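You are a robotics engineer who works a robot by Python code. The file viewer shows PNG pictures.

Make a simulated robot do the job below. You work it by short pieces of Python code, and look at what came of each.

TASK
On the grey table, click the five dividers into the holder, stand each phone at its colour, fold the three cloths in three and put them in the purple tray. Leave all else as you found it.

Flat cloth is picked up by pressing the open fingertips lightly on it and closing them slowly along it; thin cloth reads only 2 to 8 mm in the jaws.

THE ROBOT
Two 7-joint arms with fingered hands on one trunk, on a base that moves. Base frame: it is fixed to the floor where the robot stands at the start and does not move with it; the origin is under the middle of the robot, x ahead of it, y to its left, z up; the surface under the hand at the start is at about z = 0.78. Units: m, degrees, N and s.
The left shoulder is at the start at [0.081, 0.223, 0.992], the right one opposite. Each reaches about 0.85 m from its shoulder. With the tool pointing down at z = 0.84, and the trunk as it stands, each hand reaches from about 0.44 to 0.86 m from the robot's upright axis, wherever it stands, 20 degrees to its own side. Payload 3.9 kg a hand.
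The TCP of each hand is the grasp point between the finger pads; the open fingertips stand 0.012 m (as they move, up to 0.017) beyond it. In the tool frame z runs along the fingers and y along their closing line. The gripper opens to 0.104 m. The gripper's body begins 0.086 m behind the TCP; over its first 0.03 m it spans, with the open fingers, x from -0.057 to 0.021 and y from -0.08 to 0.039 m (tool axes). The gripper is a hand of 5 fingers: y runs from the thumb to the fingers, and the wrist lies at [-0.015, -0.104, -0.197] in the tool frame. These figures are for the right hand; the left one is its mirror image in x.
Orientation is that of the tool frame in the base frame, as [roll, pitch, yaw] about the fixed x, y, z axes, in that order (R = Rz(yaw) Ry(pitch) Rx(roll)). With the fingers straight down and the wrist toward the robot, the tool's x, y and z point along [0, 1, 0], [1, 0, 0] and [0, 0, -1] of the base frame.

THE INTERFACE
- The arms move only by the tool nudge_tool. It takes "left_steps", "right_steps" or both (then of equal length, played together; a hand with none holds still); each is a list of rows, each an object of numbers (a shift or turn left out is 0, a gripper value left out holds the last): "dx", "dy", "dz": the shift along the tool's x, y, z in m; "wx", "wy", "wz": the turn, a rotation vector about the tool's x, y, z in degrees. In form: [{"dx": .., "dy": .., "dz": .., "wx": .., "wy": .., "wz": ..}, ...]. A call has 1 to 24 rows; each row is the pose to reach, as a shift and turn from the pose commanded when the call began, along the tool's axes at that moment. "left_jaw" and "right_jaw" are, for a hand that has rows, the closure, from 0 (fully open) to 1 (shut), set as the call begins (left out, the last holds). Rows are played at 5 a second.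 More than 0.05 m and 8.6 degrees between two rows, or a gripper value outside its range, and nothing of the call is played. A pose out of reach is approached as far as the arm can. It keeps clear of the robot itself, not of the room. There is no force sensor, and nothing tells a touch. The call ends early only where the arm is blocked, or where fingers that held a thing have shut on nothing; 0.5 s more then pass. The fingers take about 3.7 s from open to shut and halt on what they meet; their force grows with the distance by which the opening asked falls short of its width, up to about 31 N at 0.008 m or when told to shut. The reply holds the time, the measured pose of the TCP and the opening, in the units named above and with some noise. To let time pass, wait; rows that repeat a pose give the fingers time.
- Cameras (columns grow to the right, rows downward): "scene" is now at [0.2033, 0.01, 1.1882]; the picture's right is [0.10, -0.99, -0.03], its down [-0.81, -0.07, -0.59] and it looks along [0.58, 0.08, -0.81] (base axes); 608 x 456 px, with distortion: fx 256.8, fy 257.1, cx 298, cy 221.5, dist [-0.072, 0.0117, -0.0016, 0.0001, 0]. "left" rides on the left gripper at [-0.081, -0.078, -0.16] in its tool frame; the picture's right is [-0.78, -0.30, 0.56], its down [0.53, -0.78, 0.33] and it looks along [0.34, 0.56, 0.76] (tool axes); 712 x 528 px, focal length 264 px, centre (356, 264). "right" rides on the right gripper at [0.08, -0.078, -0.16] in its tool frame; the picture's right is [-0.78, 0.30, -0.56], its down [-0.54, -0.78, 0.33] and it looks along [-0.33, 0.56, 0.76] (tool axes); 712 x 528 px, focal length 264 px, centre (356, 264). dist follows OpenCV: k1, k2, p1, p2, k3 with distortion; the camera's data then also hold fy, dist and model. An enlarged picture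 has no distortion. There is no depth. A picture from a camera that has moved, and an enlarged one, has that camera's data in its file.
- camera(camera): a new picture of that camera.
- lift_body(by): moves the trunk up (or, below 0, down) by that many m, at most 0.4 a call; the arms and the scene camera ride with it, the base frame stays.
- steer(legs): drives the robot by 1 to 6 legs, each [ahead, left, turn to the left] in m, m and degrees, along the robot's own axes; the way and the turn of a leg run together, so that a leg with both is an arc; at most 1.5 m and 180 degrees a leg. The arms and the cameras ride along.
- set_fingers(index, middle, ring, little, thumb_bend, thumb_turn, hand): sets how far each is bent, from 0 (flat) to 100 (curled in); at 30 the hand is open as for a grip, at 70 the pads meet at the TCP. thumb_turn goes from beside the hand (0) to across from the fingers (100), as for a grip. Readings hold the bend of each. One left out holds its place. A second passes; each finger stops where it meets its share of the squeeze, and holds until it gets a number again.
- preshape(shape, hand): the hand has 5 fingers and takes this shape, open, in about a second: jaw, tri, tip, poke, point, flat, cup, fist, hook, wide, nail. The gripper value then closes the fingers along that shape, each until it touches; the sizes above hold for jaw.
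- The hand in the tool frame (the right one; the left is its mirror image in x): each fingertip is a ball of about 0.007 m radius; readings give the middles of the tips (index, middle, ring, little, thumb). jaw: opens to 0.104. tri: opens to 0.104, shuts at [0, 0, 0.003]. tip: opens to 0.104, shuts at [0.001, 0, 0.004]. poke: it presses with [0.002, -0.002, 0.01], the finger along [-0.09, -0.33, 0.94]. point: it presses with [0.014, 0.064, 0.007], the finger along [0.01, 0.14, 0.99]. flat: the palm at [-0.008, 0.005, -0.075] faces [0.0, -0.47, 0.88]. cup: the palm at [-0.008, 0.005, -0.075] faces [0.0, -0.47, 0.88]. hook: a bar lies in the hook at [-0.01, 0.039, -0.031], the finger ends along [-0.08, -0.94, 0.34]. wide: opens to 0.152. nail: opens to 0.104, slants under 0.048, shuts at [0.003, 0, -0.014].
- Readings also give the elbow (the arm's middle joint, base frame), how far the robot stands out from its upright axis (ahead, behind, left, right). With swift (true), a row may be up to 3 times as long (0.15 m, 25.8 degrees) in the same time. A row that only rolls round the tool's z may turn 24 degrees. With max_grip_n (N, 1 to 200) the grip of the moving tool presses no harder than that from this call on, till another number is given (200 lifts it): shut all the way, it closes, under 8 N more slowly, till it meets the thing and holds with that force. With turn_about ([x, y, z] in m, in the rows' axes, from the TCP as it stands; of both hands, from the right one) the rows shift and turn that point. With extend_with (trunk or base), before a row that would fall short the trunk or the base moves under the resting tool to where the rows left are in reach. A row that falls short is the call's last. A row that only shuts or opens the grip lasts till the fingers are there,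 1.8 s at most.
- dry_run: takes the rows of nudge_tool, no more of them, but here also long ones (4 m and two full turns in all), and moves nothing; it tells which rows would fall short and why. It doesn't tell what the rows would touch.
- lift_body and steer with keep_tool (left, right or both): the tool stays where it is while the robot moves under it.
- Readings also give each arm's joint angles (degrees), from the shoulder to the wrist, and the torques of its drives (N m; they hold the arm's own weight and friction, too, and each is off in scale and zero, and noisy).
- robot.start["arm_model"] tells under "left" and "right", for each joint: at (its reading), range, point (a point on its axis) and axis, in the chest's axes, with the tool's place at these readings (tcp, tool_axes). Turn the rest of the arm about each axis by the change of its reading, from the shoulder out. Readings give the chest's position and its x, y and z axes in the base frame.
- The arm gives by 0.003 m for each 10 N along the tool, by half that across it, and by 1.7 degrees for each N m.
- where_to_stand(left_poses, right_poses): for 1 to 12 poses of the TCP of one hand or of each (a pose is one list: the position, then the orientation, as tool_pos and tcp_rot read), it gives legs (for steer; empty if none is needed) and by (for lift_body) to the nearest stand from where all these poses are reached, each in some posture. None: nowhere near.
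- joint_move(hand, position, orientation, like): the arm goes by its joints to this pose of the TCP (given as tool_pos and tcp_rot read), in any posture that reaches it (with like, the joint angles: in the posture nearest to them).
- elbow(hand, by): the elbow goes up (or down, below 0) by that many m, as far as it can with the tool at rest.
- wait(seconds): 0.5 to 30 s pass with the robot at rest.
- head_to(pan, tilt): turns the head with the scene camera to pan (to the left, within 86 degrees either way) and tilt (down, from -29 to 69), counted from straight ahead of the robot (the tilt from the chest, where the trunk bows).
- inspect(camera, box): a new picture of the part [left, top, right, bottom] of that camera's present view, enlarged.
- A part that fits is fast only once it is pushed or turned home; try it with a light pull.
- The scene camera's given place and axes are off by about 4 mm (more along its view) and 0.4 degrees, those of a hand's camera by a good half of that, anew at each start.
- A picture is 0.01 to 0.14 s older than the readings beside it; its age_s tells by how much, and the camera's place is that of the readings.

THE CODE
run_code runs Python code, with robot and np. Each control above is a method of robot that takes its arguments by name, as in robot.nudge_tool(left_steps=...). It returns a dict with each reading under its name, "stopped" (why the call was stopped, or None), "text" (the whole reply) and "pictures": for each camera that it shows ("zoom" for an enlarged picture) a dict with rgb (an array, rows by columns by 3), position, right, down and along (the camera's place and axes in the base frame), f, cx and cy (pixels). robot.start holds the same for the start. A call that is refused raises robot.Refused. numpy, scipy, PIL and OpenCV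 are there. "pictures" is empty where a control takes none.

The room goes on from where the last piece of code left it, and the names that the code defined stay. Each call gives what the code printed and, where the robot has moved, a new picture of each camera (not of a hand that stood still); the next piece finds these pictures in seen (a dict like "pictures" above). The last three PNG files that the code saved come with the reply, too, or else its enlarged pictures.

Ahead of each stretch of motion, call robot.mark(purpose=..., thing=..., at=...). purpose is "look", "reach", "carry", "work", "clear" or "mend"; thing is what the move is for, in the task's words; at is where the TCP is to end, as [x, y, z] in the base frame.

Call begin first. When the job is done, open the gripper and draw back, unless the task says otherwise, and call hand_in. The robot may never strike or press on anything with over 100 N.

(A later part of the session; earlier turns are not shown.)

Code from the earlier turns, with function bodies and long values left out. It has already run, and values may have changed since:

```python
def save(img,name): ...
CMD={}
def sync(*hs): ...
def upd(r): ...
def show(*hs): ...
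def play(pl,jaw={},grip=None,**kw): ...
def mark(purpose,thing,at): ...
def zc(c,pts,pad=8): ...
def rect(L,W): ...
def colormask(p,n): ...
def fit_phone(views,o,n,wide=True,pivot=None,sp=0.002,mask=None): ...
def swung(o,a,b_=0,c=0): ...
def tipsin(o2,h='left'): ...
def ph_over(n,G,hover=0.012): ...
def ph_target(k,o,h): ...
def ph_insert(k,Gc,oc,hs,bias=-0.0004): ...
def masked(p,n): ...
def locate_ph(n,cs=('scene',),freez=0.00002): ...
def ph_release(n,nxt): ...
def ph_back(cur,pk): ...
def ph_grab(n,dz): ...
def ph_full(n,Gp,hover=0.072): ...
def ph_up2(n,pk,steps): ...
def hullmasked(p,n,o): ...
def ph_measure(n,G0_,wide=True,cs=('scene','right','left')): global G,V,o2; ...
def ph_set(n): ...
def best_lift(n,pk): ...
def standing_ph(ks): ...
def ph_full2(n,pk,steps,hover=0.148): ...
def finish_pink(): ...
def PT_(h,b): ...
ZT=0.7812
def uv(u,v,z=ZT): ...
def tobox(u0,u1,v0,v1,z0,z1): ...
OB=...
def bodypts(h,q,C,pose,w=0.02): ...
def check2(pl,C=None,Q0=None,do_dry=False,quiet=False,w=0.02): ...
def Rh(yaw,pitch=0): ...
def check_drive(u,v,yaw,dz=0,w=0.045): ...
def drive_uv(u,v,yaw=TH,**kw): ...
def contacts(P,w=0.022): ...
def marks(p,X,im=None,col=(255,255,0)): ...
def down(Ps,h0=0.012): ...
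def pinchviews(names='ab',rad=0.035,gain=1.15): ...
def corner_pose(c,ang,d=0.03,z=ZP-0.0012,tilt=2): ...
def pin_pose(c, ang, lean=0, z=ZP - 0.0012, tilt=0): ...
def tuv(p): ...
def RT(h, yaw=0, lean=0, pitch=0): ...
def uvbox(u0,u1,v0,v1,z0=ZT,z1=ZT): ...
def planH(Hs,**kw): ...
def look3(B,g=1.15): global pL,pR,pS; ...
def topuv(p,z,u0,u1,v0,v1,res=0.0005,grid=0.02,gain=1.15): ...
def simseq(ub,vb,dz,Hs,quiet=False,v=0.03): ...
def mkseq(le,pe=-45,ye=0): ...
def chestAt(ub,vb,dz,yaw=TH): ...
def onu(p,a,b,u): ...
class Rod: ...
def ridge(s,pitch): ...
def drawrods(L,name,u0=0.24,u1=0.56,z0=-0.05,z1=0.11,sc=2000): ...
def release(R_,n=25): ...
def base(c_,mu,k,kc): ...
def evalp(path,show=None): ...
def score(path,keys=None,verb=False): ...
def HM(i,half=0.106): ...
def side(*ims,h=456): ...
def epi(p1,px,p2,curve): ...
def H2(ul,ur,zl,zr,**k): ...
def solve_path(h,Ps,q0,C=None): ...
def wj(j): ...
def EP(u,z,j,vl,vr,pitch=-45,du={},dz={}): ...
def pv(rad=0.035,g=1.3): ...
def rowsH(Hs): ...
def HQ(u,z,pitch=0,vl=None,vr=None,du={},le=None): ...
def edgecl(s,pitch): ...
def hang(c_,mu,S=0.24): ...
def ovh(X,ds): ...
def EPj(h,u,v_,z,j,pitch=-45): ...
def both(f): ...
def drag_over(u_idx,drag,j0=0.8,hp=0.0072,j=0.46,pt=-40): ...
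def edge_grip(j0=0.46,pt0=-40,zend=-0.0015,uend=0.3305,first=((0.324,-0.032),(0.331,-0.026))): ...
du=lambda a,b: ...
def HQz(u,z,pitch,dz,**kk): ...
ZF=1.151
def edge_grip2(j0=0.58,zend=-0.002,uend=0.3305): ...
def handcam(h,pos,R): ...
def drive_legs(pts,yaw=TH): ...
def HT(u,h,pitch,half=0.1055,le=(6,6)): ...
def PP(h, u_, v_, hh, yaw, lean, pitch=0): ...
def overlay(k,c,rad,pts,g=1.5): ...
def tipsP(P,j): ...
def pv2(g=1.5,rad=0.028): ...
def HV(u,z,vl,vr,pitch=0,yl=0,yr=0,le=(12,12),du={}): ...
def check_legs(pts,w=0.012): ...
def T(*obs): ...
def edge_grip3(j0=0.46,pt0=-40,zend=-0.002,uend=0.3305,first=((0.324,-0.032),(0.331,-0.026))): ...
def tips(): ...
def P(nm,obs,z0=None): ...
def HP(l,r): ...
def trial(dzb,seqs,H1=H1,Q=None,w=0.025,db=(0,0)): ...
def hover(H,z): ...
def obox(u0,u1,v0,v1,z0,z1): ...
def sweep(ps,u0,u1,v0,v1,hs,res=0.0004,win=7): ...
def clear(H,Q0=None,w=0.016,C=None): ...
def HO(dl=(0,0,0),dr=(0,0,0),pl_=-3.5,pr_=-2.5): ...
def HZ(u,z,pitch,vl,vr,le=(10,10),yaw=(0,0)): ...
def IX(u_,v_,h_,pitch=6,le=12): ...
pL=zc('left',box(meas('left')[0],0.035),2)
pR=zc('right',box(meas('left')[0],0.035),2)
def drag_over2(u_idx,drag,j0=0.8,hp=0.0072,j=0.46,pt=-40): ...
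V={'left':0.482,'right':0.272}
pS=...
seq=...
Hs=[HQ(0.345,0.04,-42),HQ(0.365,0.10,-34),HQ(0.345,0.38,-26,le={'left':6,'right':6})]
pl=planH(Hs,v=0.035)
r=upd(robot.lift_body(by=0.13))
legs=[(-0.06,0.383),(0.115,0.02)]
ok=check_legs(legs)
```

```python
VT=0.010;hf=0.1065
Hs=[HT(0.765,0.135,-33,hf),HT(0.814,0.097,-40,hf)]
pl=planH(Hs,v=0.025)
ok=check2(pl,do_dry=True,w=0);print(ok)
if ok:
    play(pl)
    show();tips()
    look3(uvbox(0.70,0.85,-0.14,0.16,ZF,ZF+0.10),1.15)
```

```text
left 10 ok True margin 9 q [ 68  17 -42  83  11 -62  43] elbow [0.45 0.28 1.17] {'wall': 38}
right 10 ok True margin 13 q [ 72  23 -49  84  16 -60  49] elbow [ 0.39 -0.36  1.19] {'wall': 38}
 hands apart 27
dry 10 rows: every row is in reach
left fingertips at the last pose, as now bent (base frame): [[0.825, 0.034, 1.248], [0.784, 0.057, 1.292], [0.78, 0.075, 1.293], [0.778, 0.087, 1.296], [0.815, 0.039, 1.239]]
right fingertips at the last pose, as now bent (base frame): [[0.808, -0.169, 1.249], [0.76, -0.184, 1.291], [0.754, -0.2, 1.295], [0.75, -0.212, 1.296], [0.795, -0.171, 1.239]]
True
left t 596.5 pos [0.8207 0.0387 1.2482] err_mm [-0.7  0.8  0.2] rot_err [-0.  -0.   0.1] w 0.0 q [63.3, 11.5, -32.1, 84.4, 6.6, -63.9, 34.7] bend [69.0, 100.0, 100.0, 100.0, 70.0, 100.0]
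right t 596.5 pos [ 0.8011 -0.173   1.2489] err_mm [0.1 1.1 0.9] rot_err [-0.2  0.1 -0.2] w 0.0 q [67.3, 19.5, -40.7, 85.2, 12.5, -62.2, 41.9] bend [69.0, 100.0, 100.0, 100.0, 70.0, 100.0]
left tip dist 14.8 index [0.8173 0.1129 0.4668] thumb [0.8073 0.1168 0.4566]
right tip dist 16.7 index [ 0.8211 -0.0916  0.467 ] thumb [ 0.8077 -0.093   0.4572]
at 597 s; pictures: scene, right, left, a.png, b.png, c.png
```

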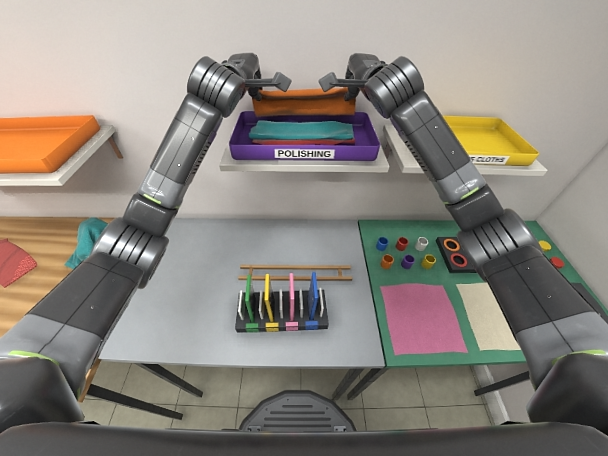

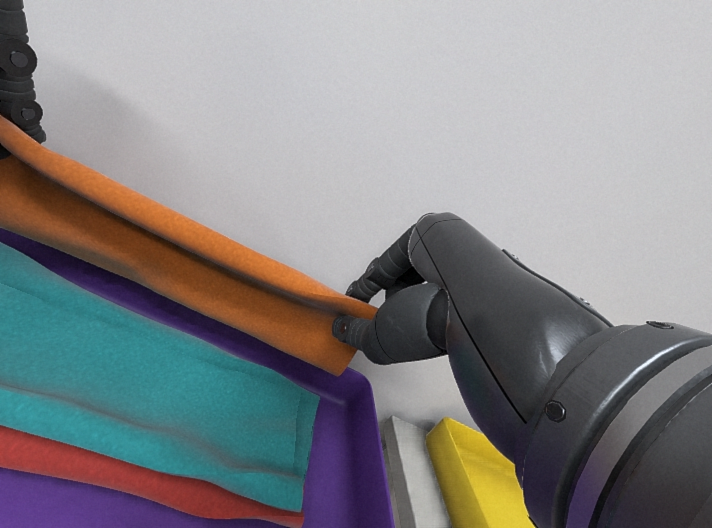

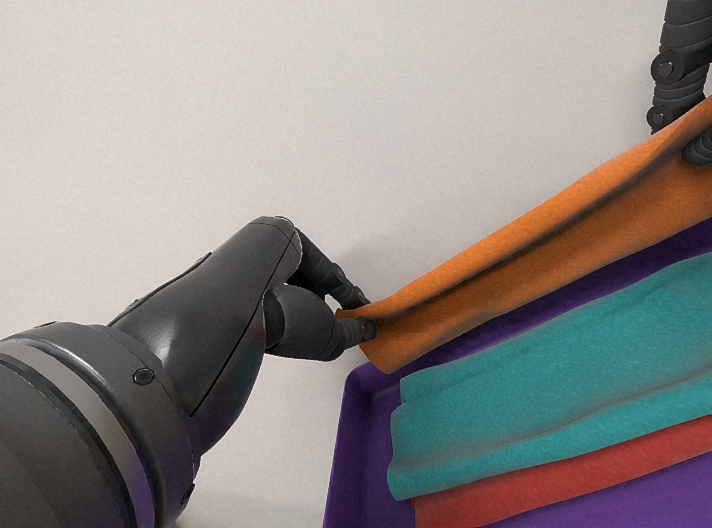

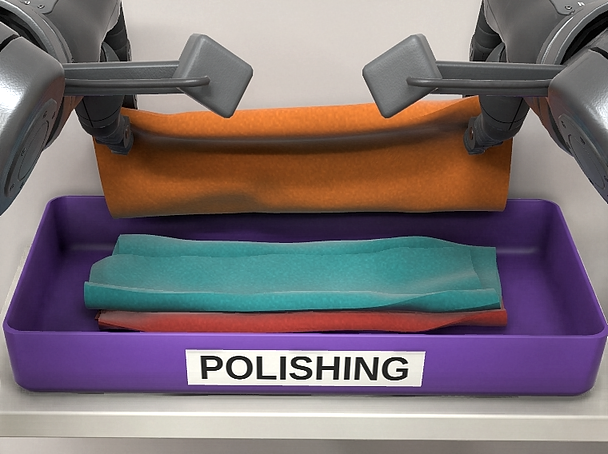

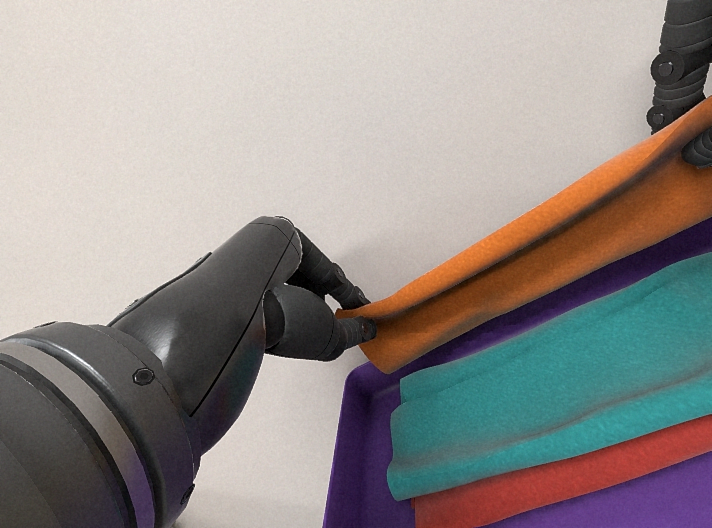

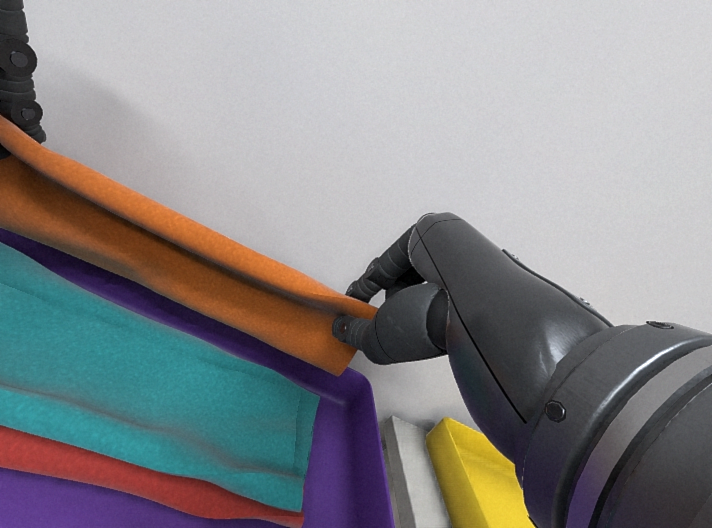

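```python
P('or botL',[(pL,386,375),(pS,113,218)],ZF)
P('or botR',[(pR,338,377),(pS,505,211)],ZF)
P('teal farL',[(pL,400,379),(pS,119,235)],ZF)
P('teal farR',[(pR,320,397),(pS,495,248)],ZF)
P('teal nearL',[(pL,396,500),(pS,86,308)],ZF)
P('teal nearLtop',[(pL,387,470),(pS,84,284)],ZF)
P('teal nearR',[(pR,303,511),(pS,502,306)],ZF)
Bs=uvbox(0.72,0.83,-0.12,0.14,ZF+0.01,ZF+0.04)
qL,qR=zc('left',Bs,2),zc('right',Bs,2)
def sweep2(ps,u0,u1,v0,v1,hs,z0,**k):
    global ZT
    o=ZT;ZT=z0
    try: return sweep(ps,u0,u1,v0,v1,hs,**k)
    finally: ZT=o
us,vs,Hh,S=sweep2([qL,qR],0.715,0.83,-0.06,0.08,np.arange(0,0.05,0.0005),ZF,res=0.0007)
print('     ',np.round(vs[10::20],3))
for i in range(0,len(us),8): print(round(us[i],3),[ (int(round(Hh[i,j]*1e3)) if S[i,j]>0.3 else -1) for j in range(10,len(vs),20)])
save(side(qL['rgb'],qR['rgb']),'a.png')
```

```text
or botL [0.8162 0.1296 0.0369] [0.0012, 0.0012]
or botR [ 0.819  -0.1203  0.0407] [0.0002, 0.0002]
teal farL [0.8274 0.1276 0.0193] [0.0004, 0.0004]
teal farR [ 0.8172 -0.1176  0.0172] [0.0003, 0.0003]
teal nearL [0.744  0.1398 0.0143] [0.0006, 0.0006]
teal nearLtop [0.7558 0.1408 0.0231] [0.0001, 0.0001]
teal nearR [ 0.7374 -0.11    0.0205] [0.0003, 0.0003]
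      [ 0.073  0.059  0.045  0.031  0.017  0.003 -0.011 -0.025 -0.039 -0.053]
0.83 [34, 34, 36, 38, 18, 17, 17, 18, 18, 17]
0.824 [19, 36, 38, 39, 20, 18, 19, 20, 18, 18]
0.819 [20, 43, 42, 42, 41, 20, 21, 22, 22, 22]
0.813 [44, 46, 28, 48, 48, 46, 47, 23, 24, 24]
0.808 [48, 32, 32, 20, 50, 50, 32, 50, 50, 50]
0.802 [18, 38, 36, 16, 36, 50, 36, 34, 50, 34]
0.796 [22, 40, 42, 42, 42, 42, 42, 34, 43, 41]
0.791 [28, 44, 46, 46, 46, 48, 46, 34, 48, 46]
0.785 [29, 32, 50, 50, 50, 50, 50, 12, 50, 50]
0.78 [-1, 41, 10, 10, 11, 11, 10, 11, 12, 20]
0.774 [-1, 44, 10, 10, 10, 10, 10, 11, -1, -1]
0.768 [-1, -1, 9, 10, 10, 10, 10, 11, -1, -1]
0.763 [-1, -1, 10, 10, 10, 10, 11, 12, -1, -1]
0.757 [-1, -1, -1, 10, 10, 11, 13, 14, -1, -1]
0.752 [-1, -1, -1, 14, 22, 23, 22, -1, -1, -1]
0.746 [-1, -1, -1, 5, 22, 2, 24, -1, -1, -1]
0.74 [-1, -1, -1, -1, 22, 10, 22, -1, -1, -1]
0.735 [-1, -1, -1, -1, 36, 22, 30, -1, -1, -1]
0.729 [-1, -1, -1, -1, 48, 26, -1, -1, -1, -1]
0.724 [-1, -1, -1, -1, 48, 49, -1, -1, -1, -1]
0.718 [-1, -1, -1, -1, -1, 34, -1, -1, -1, -1]
at 597 s; pictures: a.png
```

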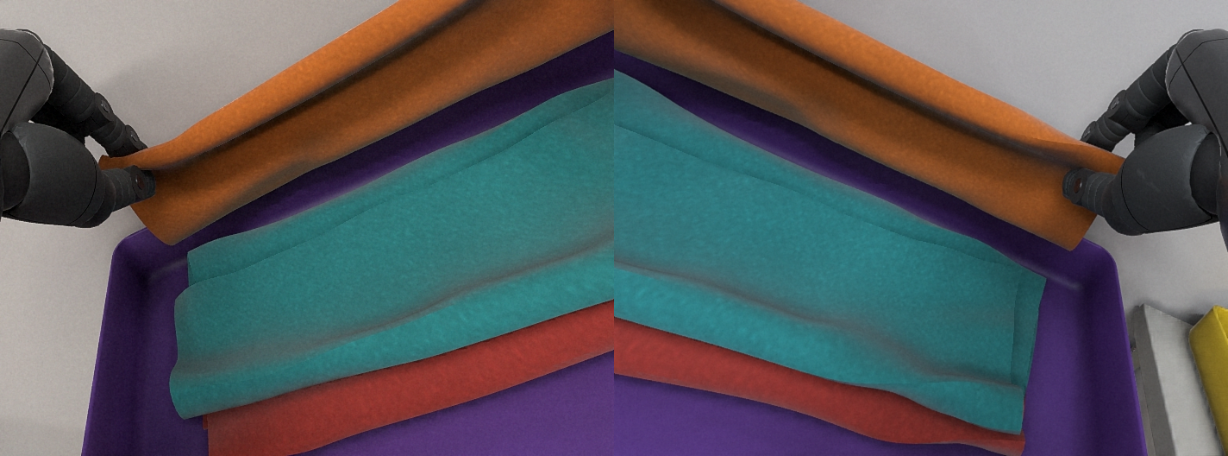

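```python
VT=0.012
Hs=[HT(0.811,0.078,-40,hf),HT(0.796,0.069,-37,hf),HT(0.775,0.054,-31,hf),HT(0.758,0.0385,-27,hf)]
pl=planH(Hs,v=0.012)
ok=check2(pl,do_dry=True,w=0);print(ok)
if ok:
    play(pl)
    show();tips()
    look3(uvbox(0.70,0.85,-0.14,0.16,ZF,ZF+0.05),1.15)
```

```text
left 9 ok True margin 34 q [ 58  13 -32  93  13 -78  35] elbow [0.43 0.27 1.12] {'shelf': 38, 'trayF': 30, 'trayL': 34, 'wall': 39}
right 9 ok True margin 39 q [ 63  22 -41  94  20 -76  43] elbow [ 0.37 -0.35  1.14] {'shelf': 38, 'trayF': 30, 'trayR': 35, 'wall': 39}
 hands apart 27
dry 9 rows: every row is in reach
left fingertips at the last pose, as now bent (base frame): [[0.769, 0.041, 1.188], [0.739, 0.063, 1.241], [0.736, 0.081, 1.243], [0.734, 0.094, 1.247], [0.757, 0.046, 1.182]]
right fingertips at the last pose, as now bent (base frame): [[0.752, -0.162, 1.189], [0.715, -0.178, 1.24], [0.71, -0.194, 1.245], [0.707, -0.206, 1.247], [0.737, -0.163, 1.182]]
True
left t 599.4 pos [0.7654 0.0462 1.1903] err_mm [-0.5  0.9  0.8] rot_err [ 0.  -0.1  0.2] w 0.0 q [58.8, 13.8, -32.3, 93.6, 12.7, -79.0, 35.6] bend [69.0, 100.0, 100.0, 100.0, 70.0, 100.0]
right t 599.4 pos [ 0.7451 -0.1656  1.1909] err_mm [-0.4  1.1  1.4] rot_err [-0.1 -0.3 -0.1] w 0.0 q [62.7, 21.6, -40.0, 94.6, 19.0, -76.3, 42.4] bend [69.0, 100.0, 100.0, 100.0, 70.0, 100.0]
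left tip dist 14.8 index [0.7614 0.1151 0.408 ] thumb [0.7494 0.119  0.4003]
right tip dist 16.7 index [ 0.7643 -0.0896  0.4074] thumb [ 0.7491 -0.091   0.4009]
at 599 s; pictures: scene, right, left, a.png, b.png, c.png
```

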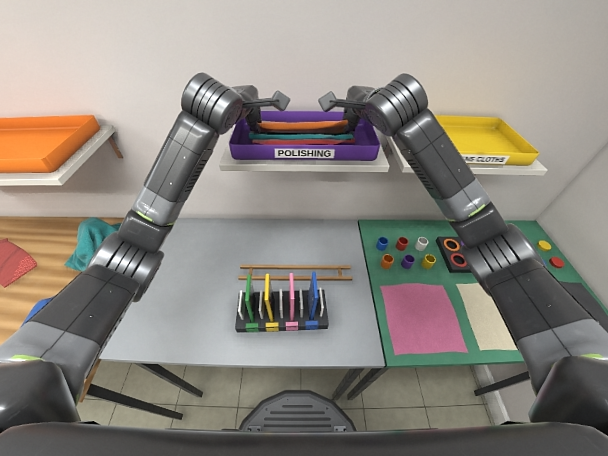

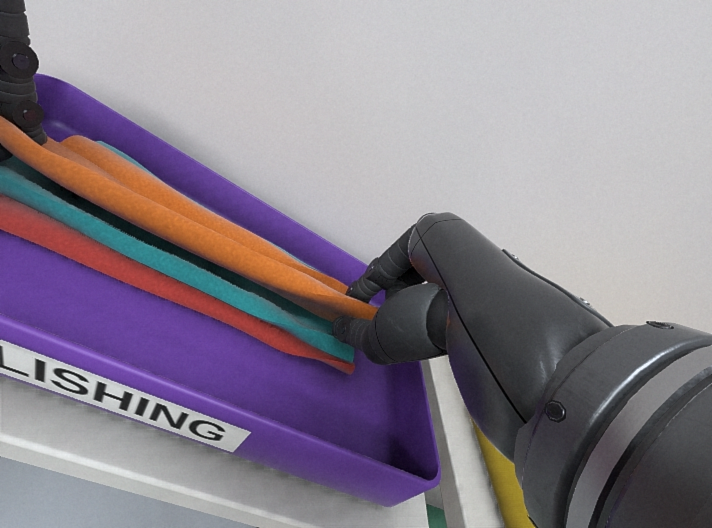

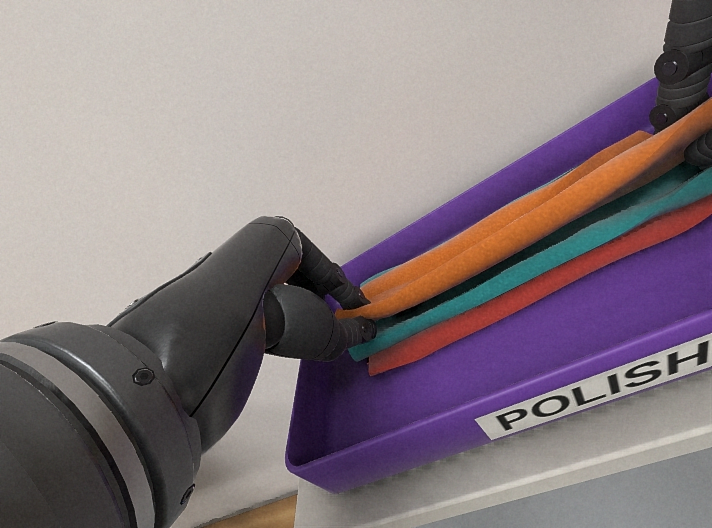

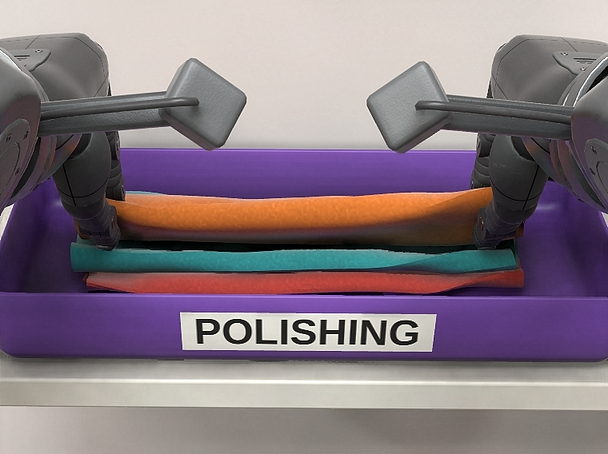

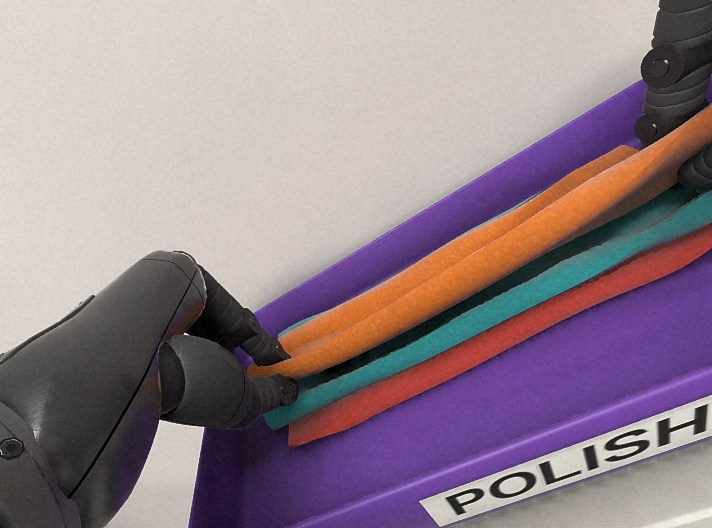

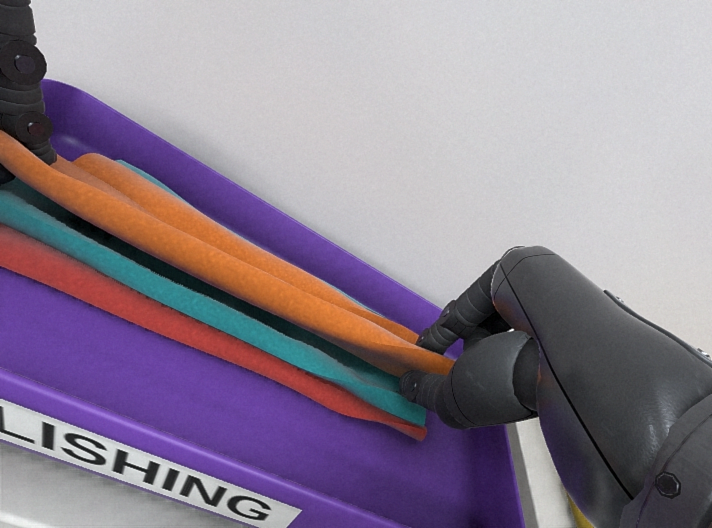

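```python
rel=[HT(u_,h_,p_,hf) for u_,h_,p_ in ((0.757,0.0395,-27),(0.756,0.0415,-27),(0.753,0.0435,-26),(0.748,0.0455,-25),(0.742,0.047,-24),(0.736,0.049,-23))]
plr=rowsH(rel)
print(check2(plr,w=0.012))
mark('clear','orange cloth',HT(0.6,0.06,-8,hf)['right'][0])
play(plr,jaw={'left':0.78,'right':0.78})
show();tips()
look3(uvbox(0.70,0.85,-0.14,0.16,ZF,ZF+0.05),1.15)
```

```text
left 6 ok True margin 29 q [ 61  14 -31  95  16 -86  35] elbow [0.44 0.27 1.13] {'shelf': 34, 'trayF': 18, 'trayL': 35}
right 6 ok True margin 32 q [ 64  22 -39  96  23 -83  42] elbow [ 0.38 -0.35  1.15] {'shelf': 34, 'trayF': 18, 'trayR': 36}
 hands apart 27
True
left t 601.0 pos [0.7433 0.048  1.201 ] err_mm [-0.7  0.6  1. ] rot_err [-0.  -0.2  0.2] w 0.0259 q [60.4, 13.5, -31.3, 96.2, 15.5, -86.5, 35.4] bend [61.0, 93.0, 95.0, 96.0, 61.0, 100.0]
right t 601.0 pos [ 0.7232 -0.163   1.2013] err_mm [-0.4  1.6  1.3] rot_err [-0.  -0.2  0.3] w 0.0227 q [64.4, 21.7, -38.8, 97.0, 23.1, -83.2, 41.8] bend [60.0, 93.0, 95.0, 96.0, 61.0, 100.0]
left tip dist 38.8 index [0.7547 0.1191 0.4237] thumb [0.7189 0.1189 0.4088]
right tip dist 37.2 index [ 0.7529 -0.0926  0.4235] thumb [ 0.7184 -0.0928  0.4094]
at 601 s; pictures: scene, right, left, a.png, b.png, c.png
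```

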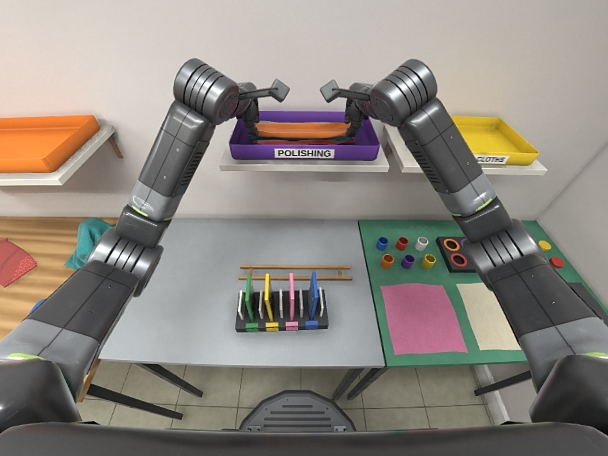

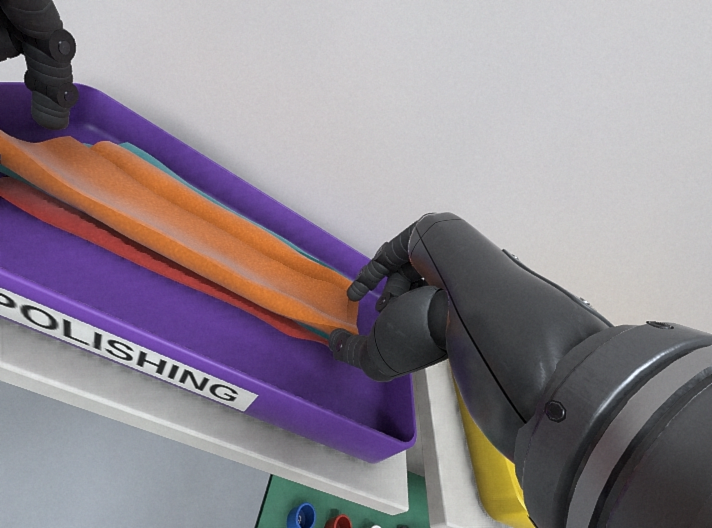

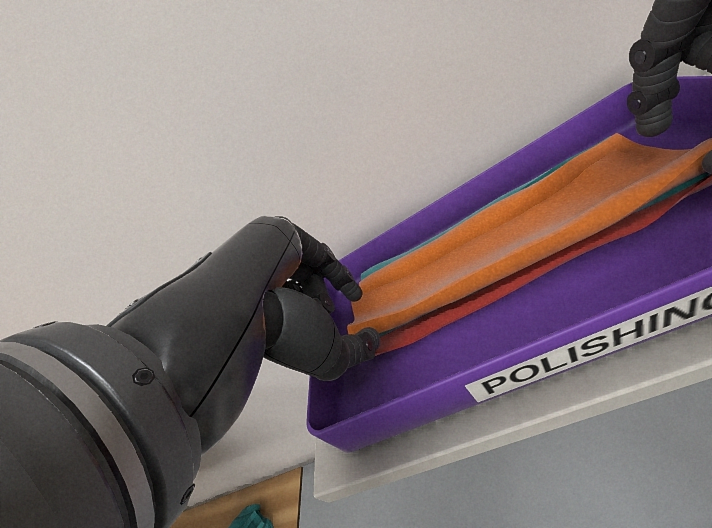

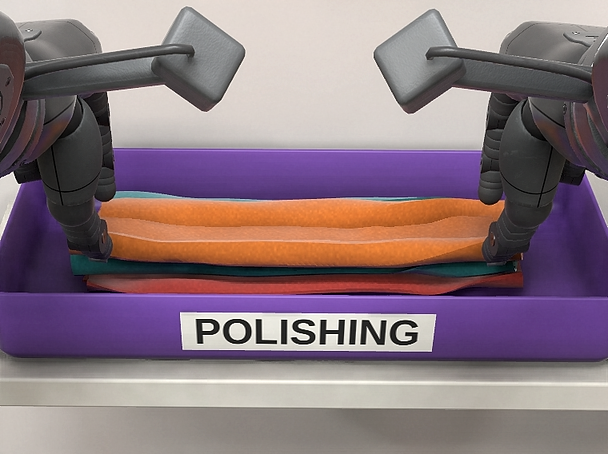

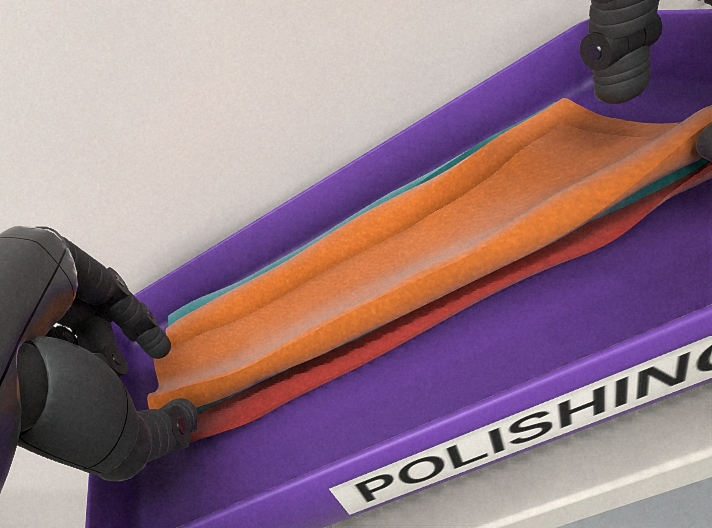

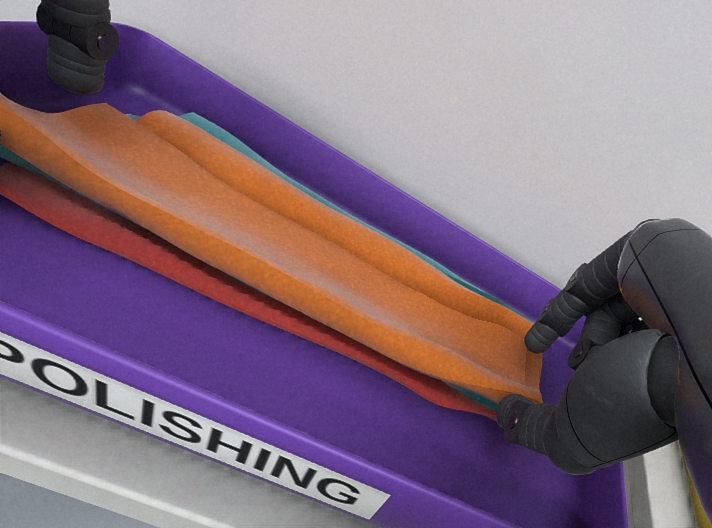

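```python
Hs=[HT(0.729,0.053,-22,hf),HT(0.724,0.075,-20,hf)]
pl=planH(Hs,v=0.012)
ok=check2(pl,w=0.012);print(ok)
if ok:
    play(pl);show()
    look3(uvbox(0.71,0.84,-0.13,0.15,ZF+0.01,ZF+0.04),1.15)
```

```text
left 5 ok True margin 25 q [ 68  17 -37  95  24 -90  40] elbow [0.45 0.29 1.17] {'trayF': 17, 'trayL': 39}
right 5 ok True margin 26 q [ 68  21 -38  96  27 -89  41] elbow [ 0.39 -0.35  1.17] {'trayF': 17}
 hands apart 27
True
left t 602.8 pos [0.7314 0.049  1.2269] err_mm [-0.6  0.4  0.9] rot_err [-0.  -0.4  0.2] w 0.0259 q [64.5, 12.4, -30.1, 95.8, 18.2, -92.9, 34.7] bend [61.0, 93.0, 95.0, 96.0, 61.0, 100.0]
right t 602.8 pos [ 0.7111 -0.1618  1.2272] err_mm [-0.5  1.7  1.2] rot_err [0.2 0.1 0.1] w 0.0227 q [68.5, 20.5, -37.4, 96.3, 26.9, -89.7, 41.1] bend [61.0, 93.0, 95.0, 96.0, 61.0, 100.0]
at 603 s; pictures: scene, right, left, a.png, b.png, c.png
```

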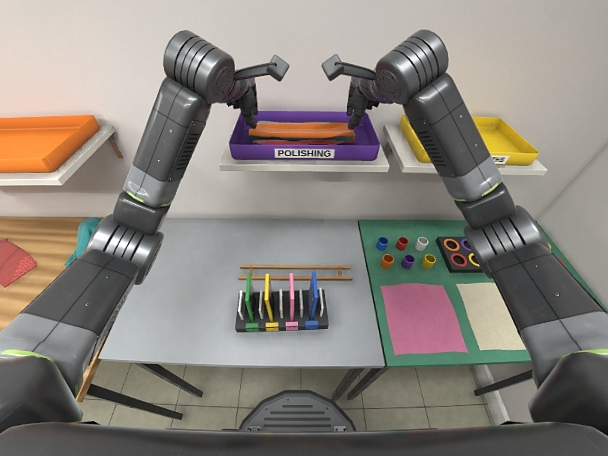

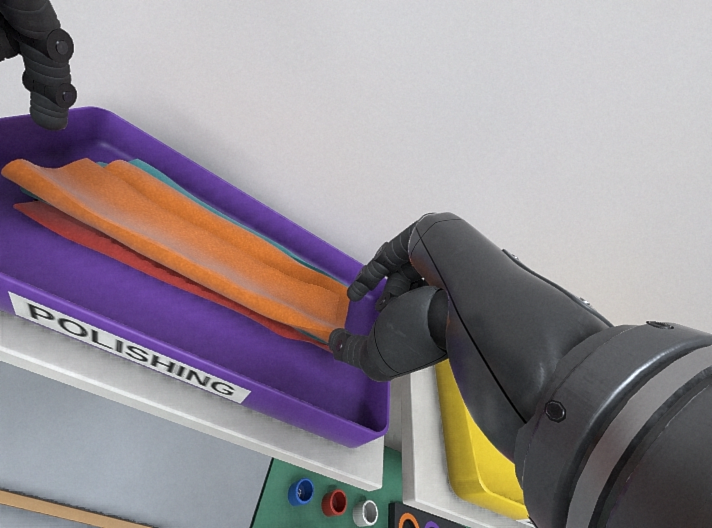

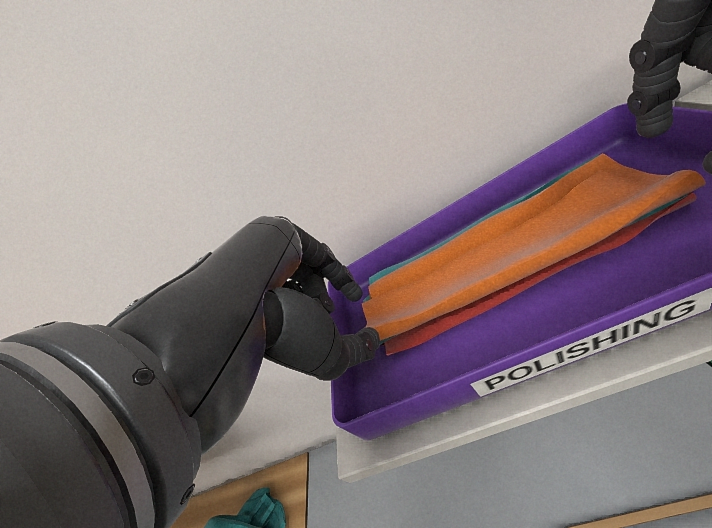

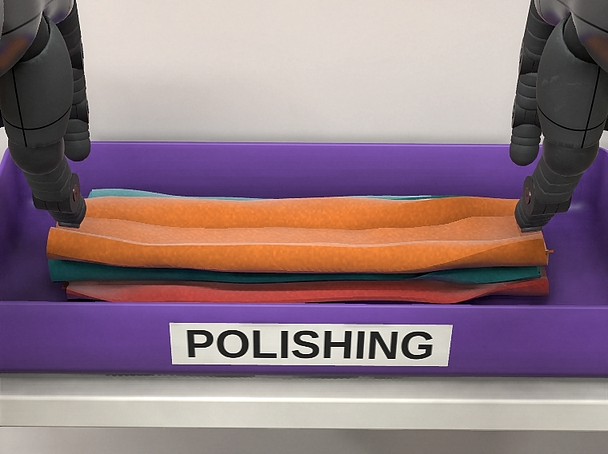

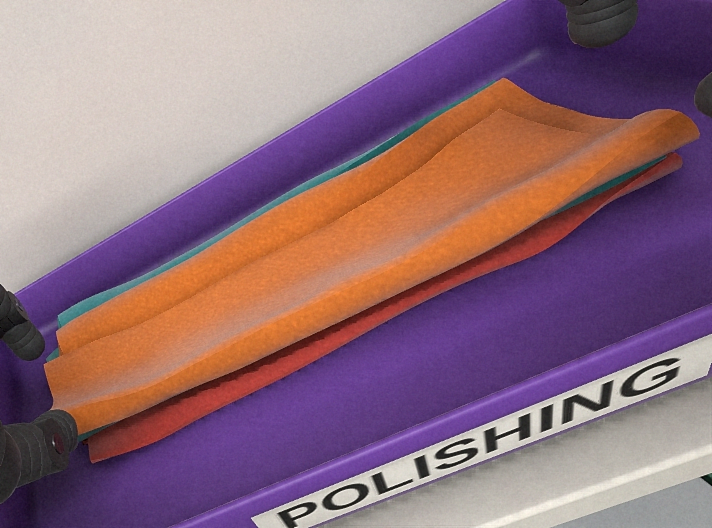

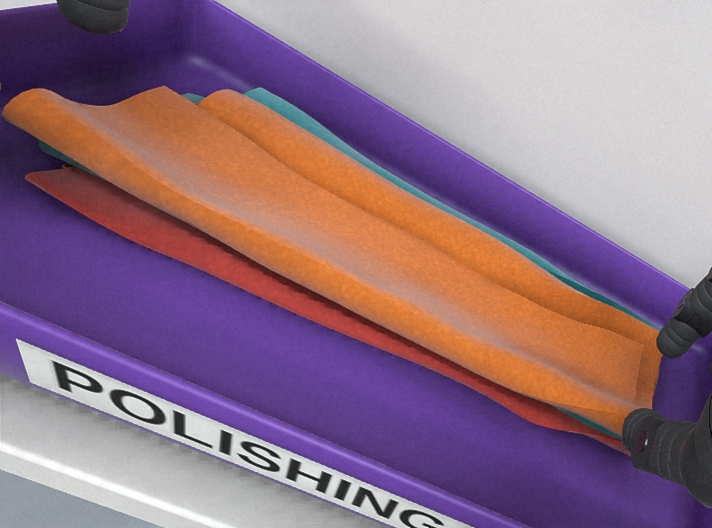

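```python
look3(uvbox(0.66,0.86,-0.15,0.17,ZF,ZF+0.05))
print(tuv(CMD['left'][0]),tuv(CMD['right'][0]))
```

```text
[0.724  0.1185 1.226 ] [ 0.724  -0.0945  1.226 ]
at 603 s; pictures: a.png, b.png, c.png
```

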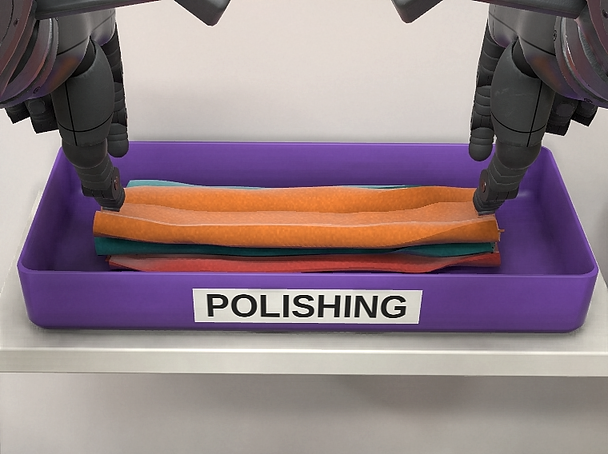

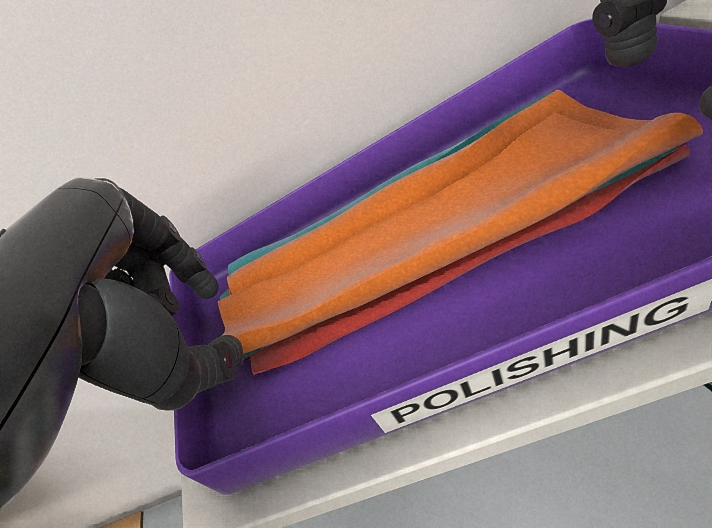

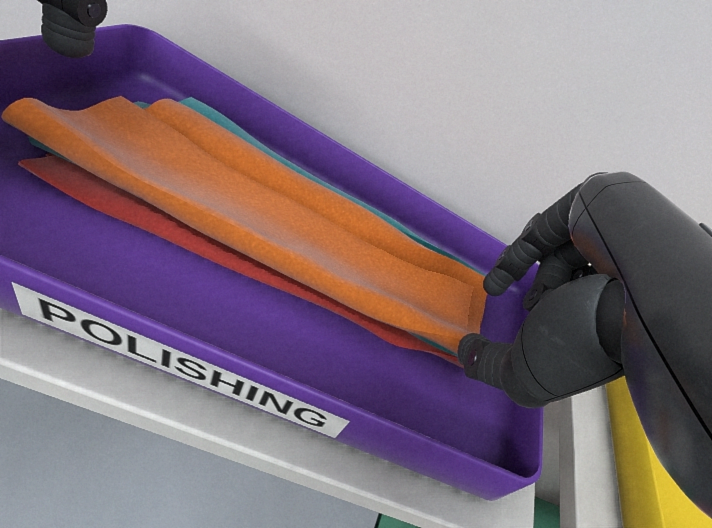

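```python
P('lip L top',[(pR,14,98),(pS,96,211)],ZF)
P('lip R top',[(pL,680,113),(pS,497,220)],ZF)
P('far R corner',[(pL,558,90),(pR,487,281)],ZF)
P('far L corner',[(pR,157,100),(pL,231,279),(pS,125,188)],ZF)
P('flap L corner',[(pR,122,96),(pL,220,299)],ZF)
P('red L corner',[(pR,20,163),(pL,253,374)],ZF)
pl=planH([HT(0.68,0.085,-18,hf),HT(0.60,0.075,-20,hf)],v=0.03)
print(check2(pl,do_dry=True,w=0.012))
print(OB.keys())
```

```text
lip L top [0.735  0.1345 0.0432] [0.0004, 0.0004]
lip R top [ 0.7353 -0.107   0.0393] [0.0003, 0.0003]
far R corner [ 0.8002 -0.109   0.0292] [0.0012, 0.0012]
far L corner [0.7979 0.125  0.0273] [0.0009, 0.0018, 0.0013]
flap L corner [0.7878 0.1366 0.0251] [0.0002, 0.0002]
red L corner [0.7277 0.1299 0.0123] [0.0003, 0.0003]
left 6 ok True margin 10 q [  69   28  -44  122   33 -105   58] elbow [0.44 0.34 1.18] {'trayF': 37}
right 6 ok True margin 17 q [ 76  37 -52 123  40 -98  65] elbow [ 0.35 -0.42  1.22] {'trayF': 37}
 hands apart 27
dry 6 rows: every row is in reach
left fingertips at the last pose, as now bent (base frame): [[0.627, 0.059, 1.229], [0.59, 0.077, 1.268], [0.586, 0.094, 1.274], [0.585, 0.106, 1.278], [0.591, 0.063, 1.217]]
right fingertips at the last pose, as now bent (base frame): [[0.606, -0.152, 1.229], [0.567, -0.162, 1.269], [0.561, -0.179, 1.273], [0.557, -0.19, 1.278], [0.57, -0.149, 1.217]]
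True
dict_keys(['phones', 'holder', 'shelf', 'bracket', 'bracket2', 'shelf2', 'trayF', 'trayL', 'trayR', 'shelf3', 'wall', 'table', 'wood', 'cups', 'bracket3', 'sweater', 'towel'])
at 603 s; pictures: scene
```

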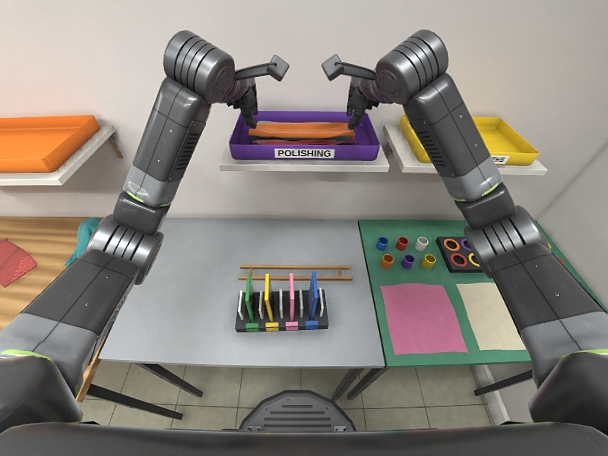

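```python
pl=planH([HT(0.675,0.087,-20,hf+0.004),HT(0.61,0.08,-23,hf+0.012),HT(0.56,0.06,-26,hf+0.02)],v=0.025)
ok=check2(pl,do_dry=True,w=0.03);print(ok)
```

```text
left 9 ok True margin 8 q [  70   40  -52  136   32 -100   69] elbow [0.41 0.4  1.19] {'trayF': 31}
right 9 ok True margin 7 q [ 79  48 -61 137  37 -93  76] elbow [ 0.31 -0.47  1.24] {'trayF': 31}
 hands apart 29
dry 9 rows: every row is in reach
left fingertips at the last pose, as now bent (base frame): [[0.589, 0.083, 1.216], [0.548, 0.101, 1.251], [0.544, 0.118, 1.256], [0.542, 0.13, 1.26], [0.555, 0.086, 1.2]]
right fingertips at the last pose, as now bent (base frame): [[0.564, -0.168, 1.216], [0.521, -0.177, 1.252], [0.514, -0.194, 1.255], [0.51, -0.206, 1.26], [0.53, -0.165, 1.2]]
True
at 603 s; pictures: scene
```

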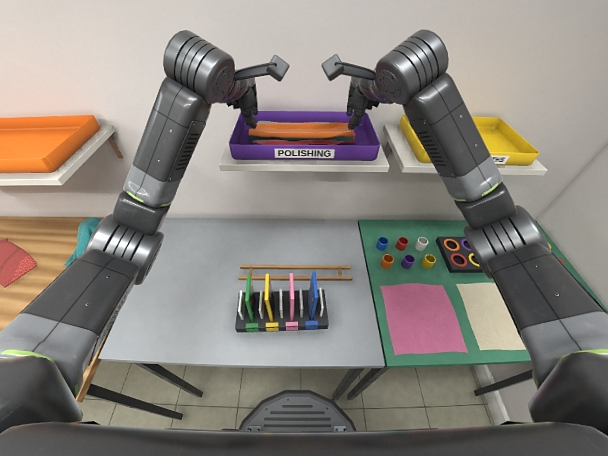

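```python
Hs=[HT(0.675,0.087,-20,hf+0.004),HT(0.585,0.072,-24,hf+0.016)]
pl=planH(Hs,v=0.02)
ok=check2(pl,do_dry=True,w=0.03);print(ok)
if ok:
    mark('clear','cloths in the purple tray',Hs[-1]['right'][0])
    r=play(pl,jaw={'left':0,'right':0},grip=200)
    show();print(r['stopped'])
```

```text
left 9 ok True margin 15 q [ 73  38 -51 129  35 -99  67] elbow [0.42 0.39 1.2 ] {'trayF': 30}
right 9 ok True margin 14 q [ 80  44 -59 130  40 -93  71] elbow [ 0.33 -0.45  1.24] {'trayF': 30}
 hands apart 28
dry 9 rows: every row is in reach
left fingertips at the last pose, as now bent (base frame): [[0.614, 0.076, 1.227], [0.574, 0.094, 1.263], [0.57, 0.112, 1.269], [0.568, 0.124, 1.273], [0.579, 0.08, 1.213]]
right fingertips at the last pose, as now bent (base frame): [[0.589, -0.166, 1.227], [0.548, -0.176, 1.265], [0.541, -0.193, 1.268], [0.537, -0.204, 1.273], [0.555, -0.163, 1.212]]
True
left t 605.0 pos [0.5942 0.0784 1.2237] err_mm [-1.   0.6  0.7] rot_err [-0.3  0.3 -0.1] w 0.0938 q [55.3, 18.5, -28.3, 129.2, 19.0, -111.2, 42.5] bend [31.0, 93.0, 95.0, 96.0, 33.0, 98.0]
right t 605.0 pos [ 0.5707 -0.1651  1.2231] err_mm [-1.   1.   0.1] rot_err [ 0.2  0.2 -0.1] w 0.0984 q [59.8, 29.0, -34.1, 130.0, 27.7, -106.4, 51.8] bend [30.0, 93.0, 95.0, 96.0, 34.0, 97.0]
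None
at 605 s; pictures: scene, right, left
```

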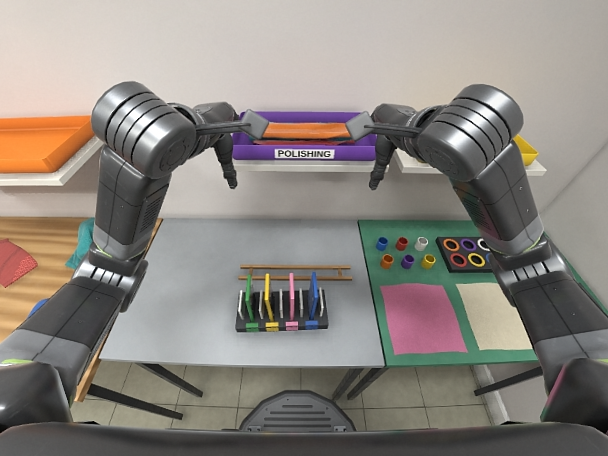

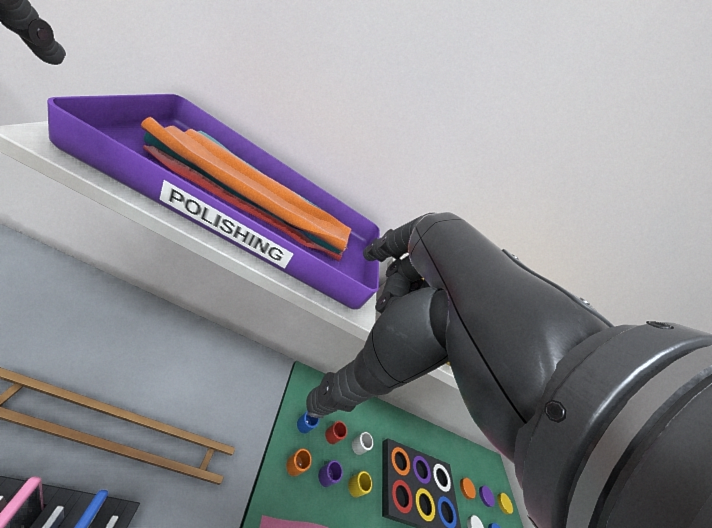

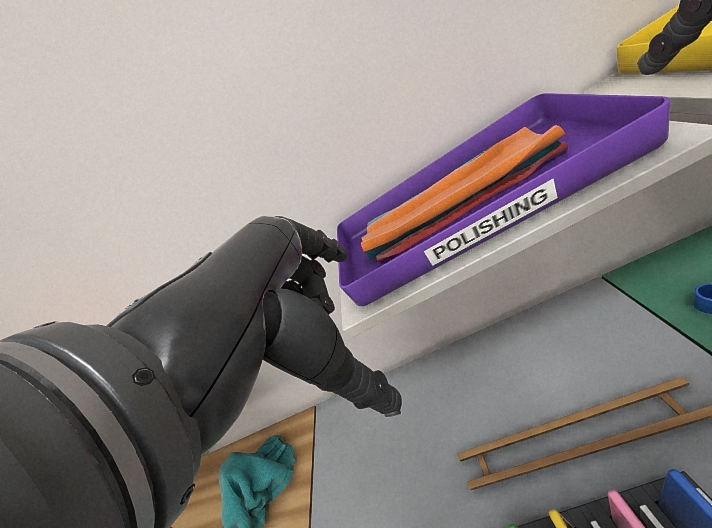

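```python
a=robot.inspect(camera='scene',box=[222,252,362,345])['pictures']['zoom']
b=robot.inspect(camera='left',box=[330,80,680,320])['pictures']['zoom']
c=robot.inspect(camera='right',box=[40,80,390,320])['pictures']['zoom']
save(np.clip(a['rgb']*1.15,0,255),'a.png');save(np.clip(b['rgb']*1.1,0,255),'b.png');save(np.clip(c['rgb']*1.1,0,255),'c.png')
```

```text
at 607 s; pictures: a.png, b.png, c.png
```

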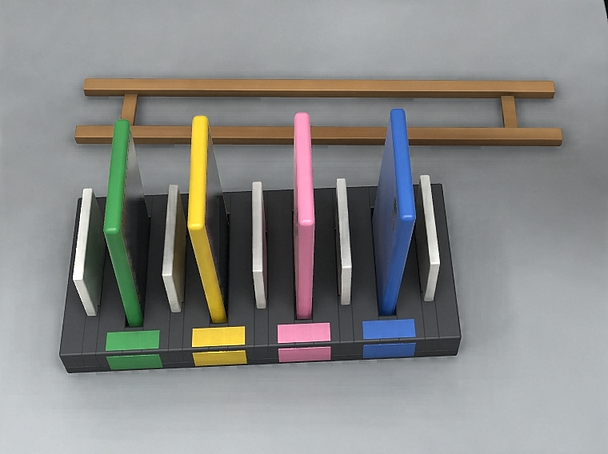

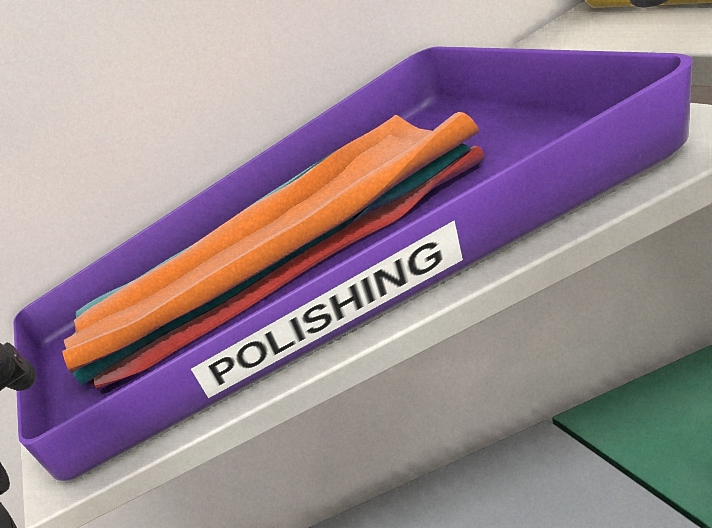

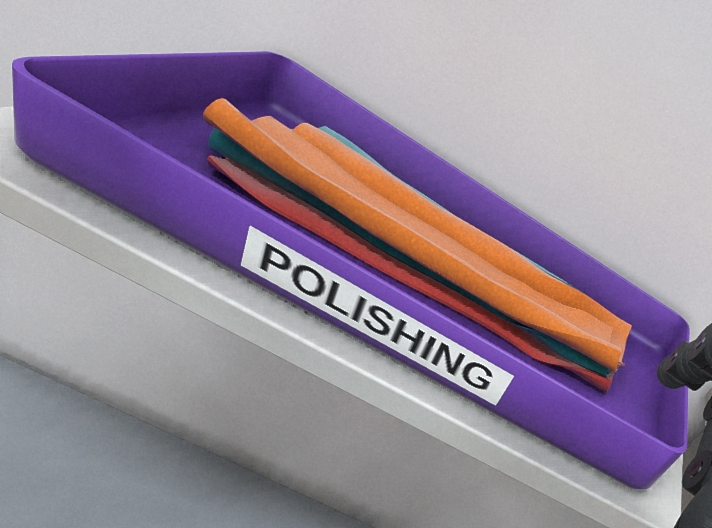

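Request:
hand_in()

```text
Handed in.
```

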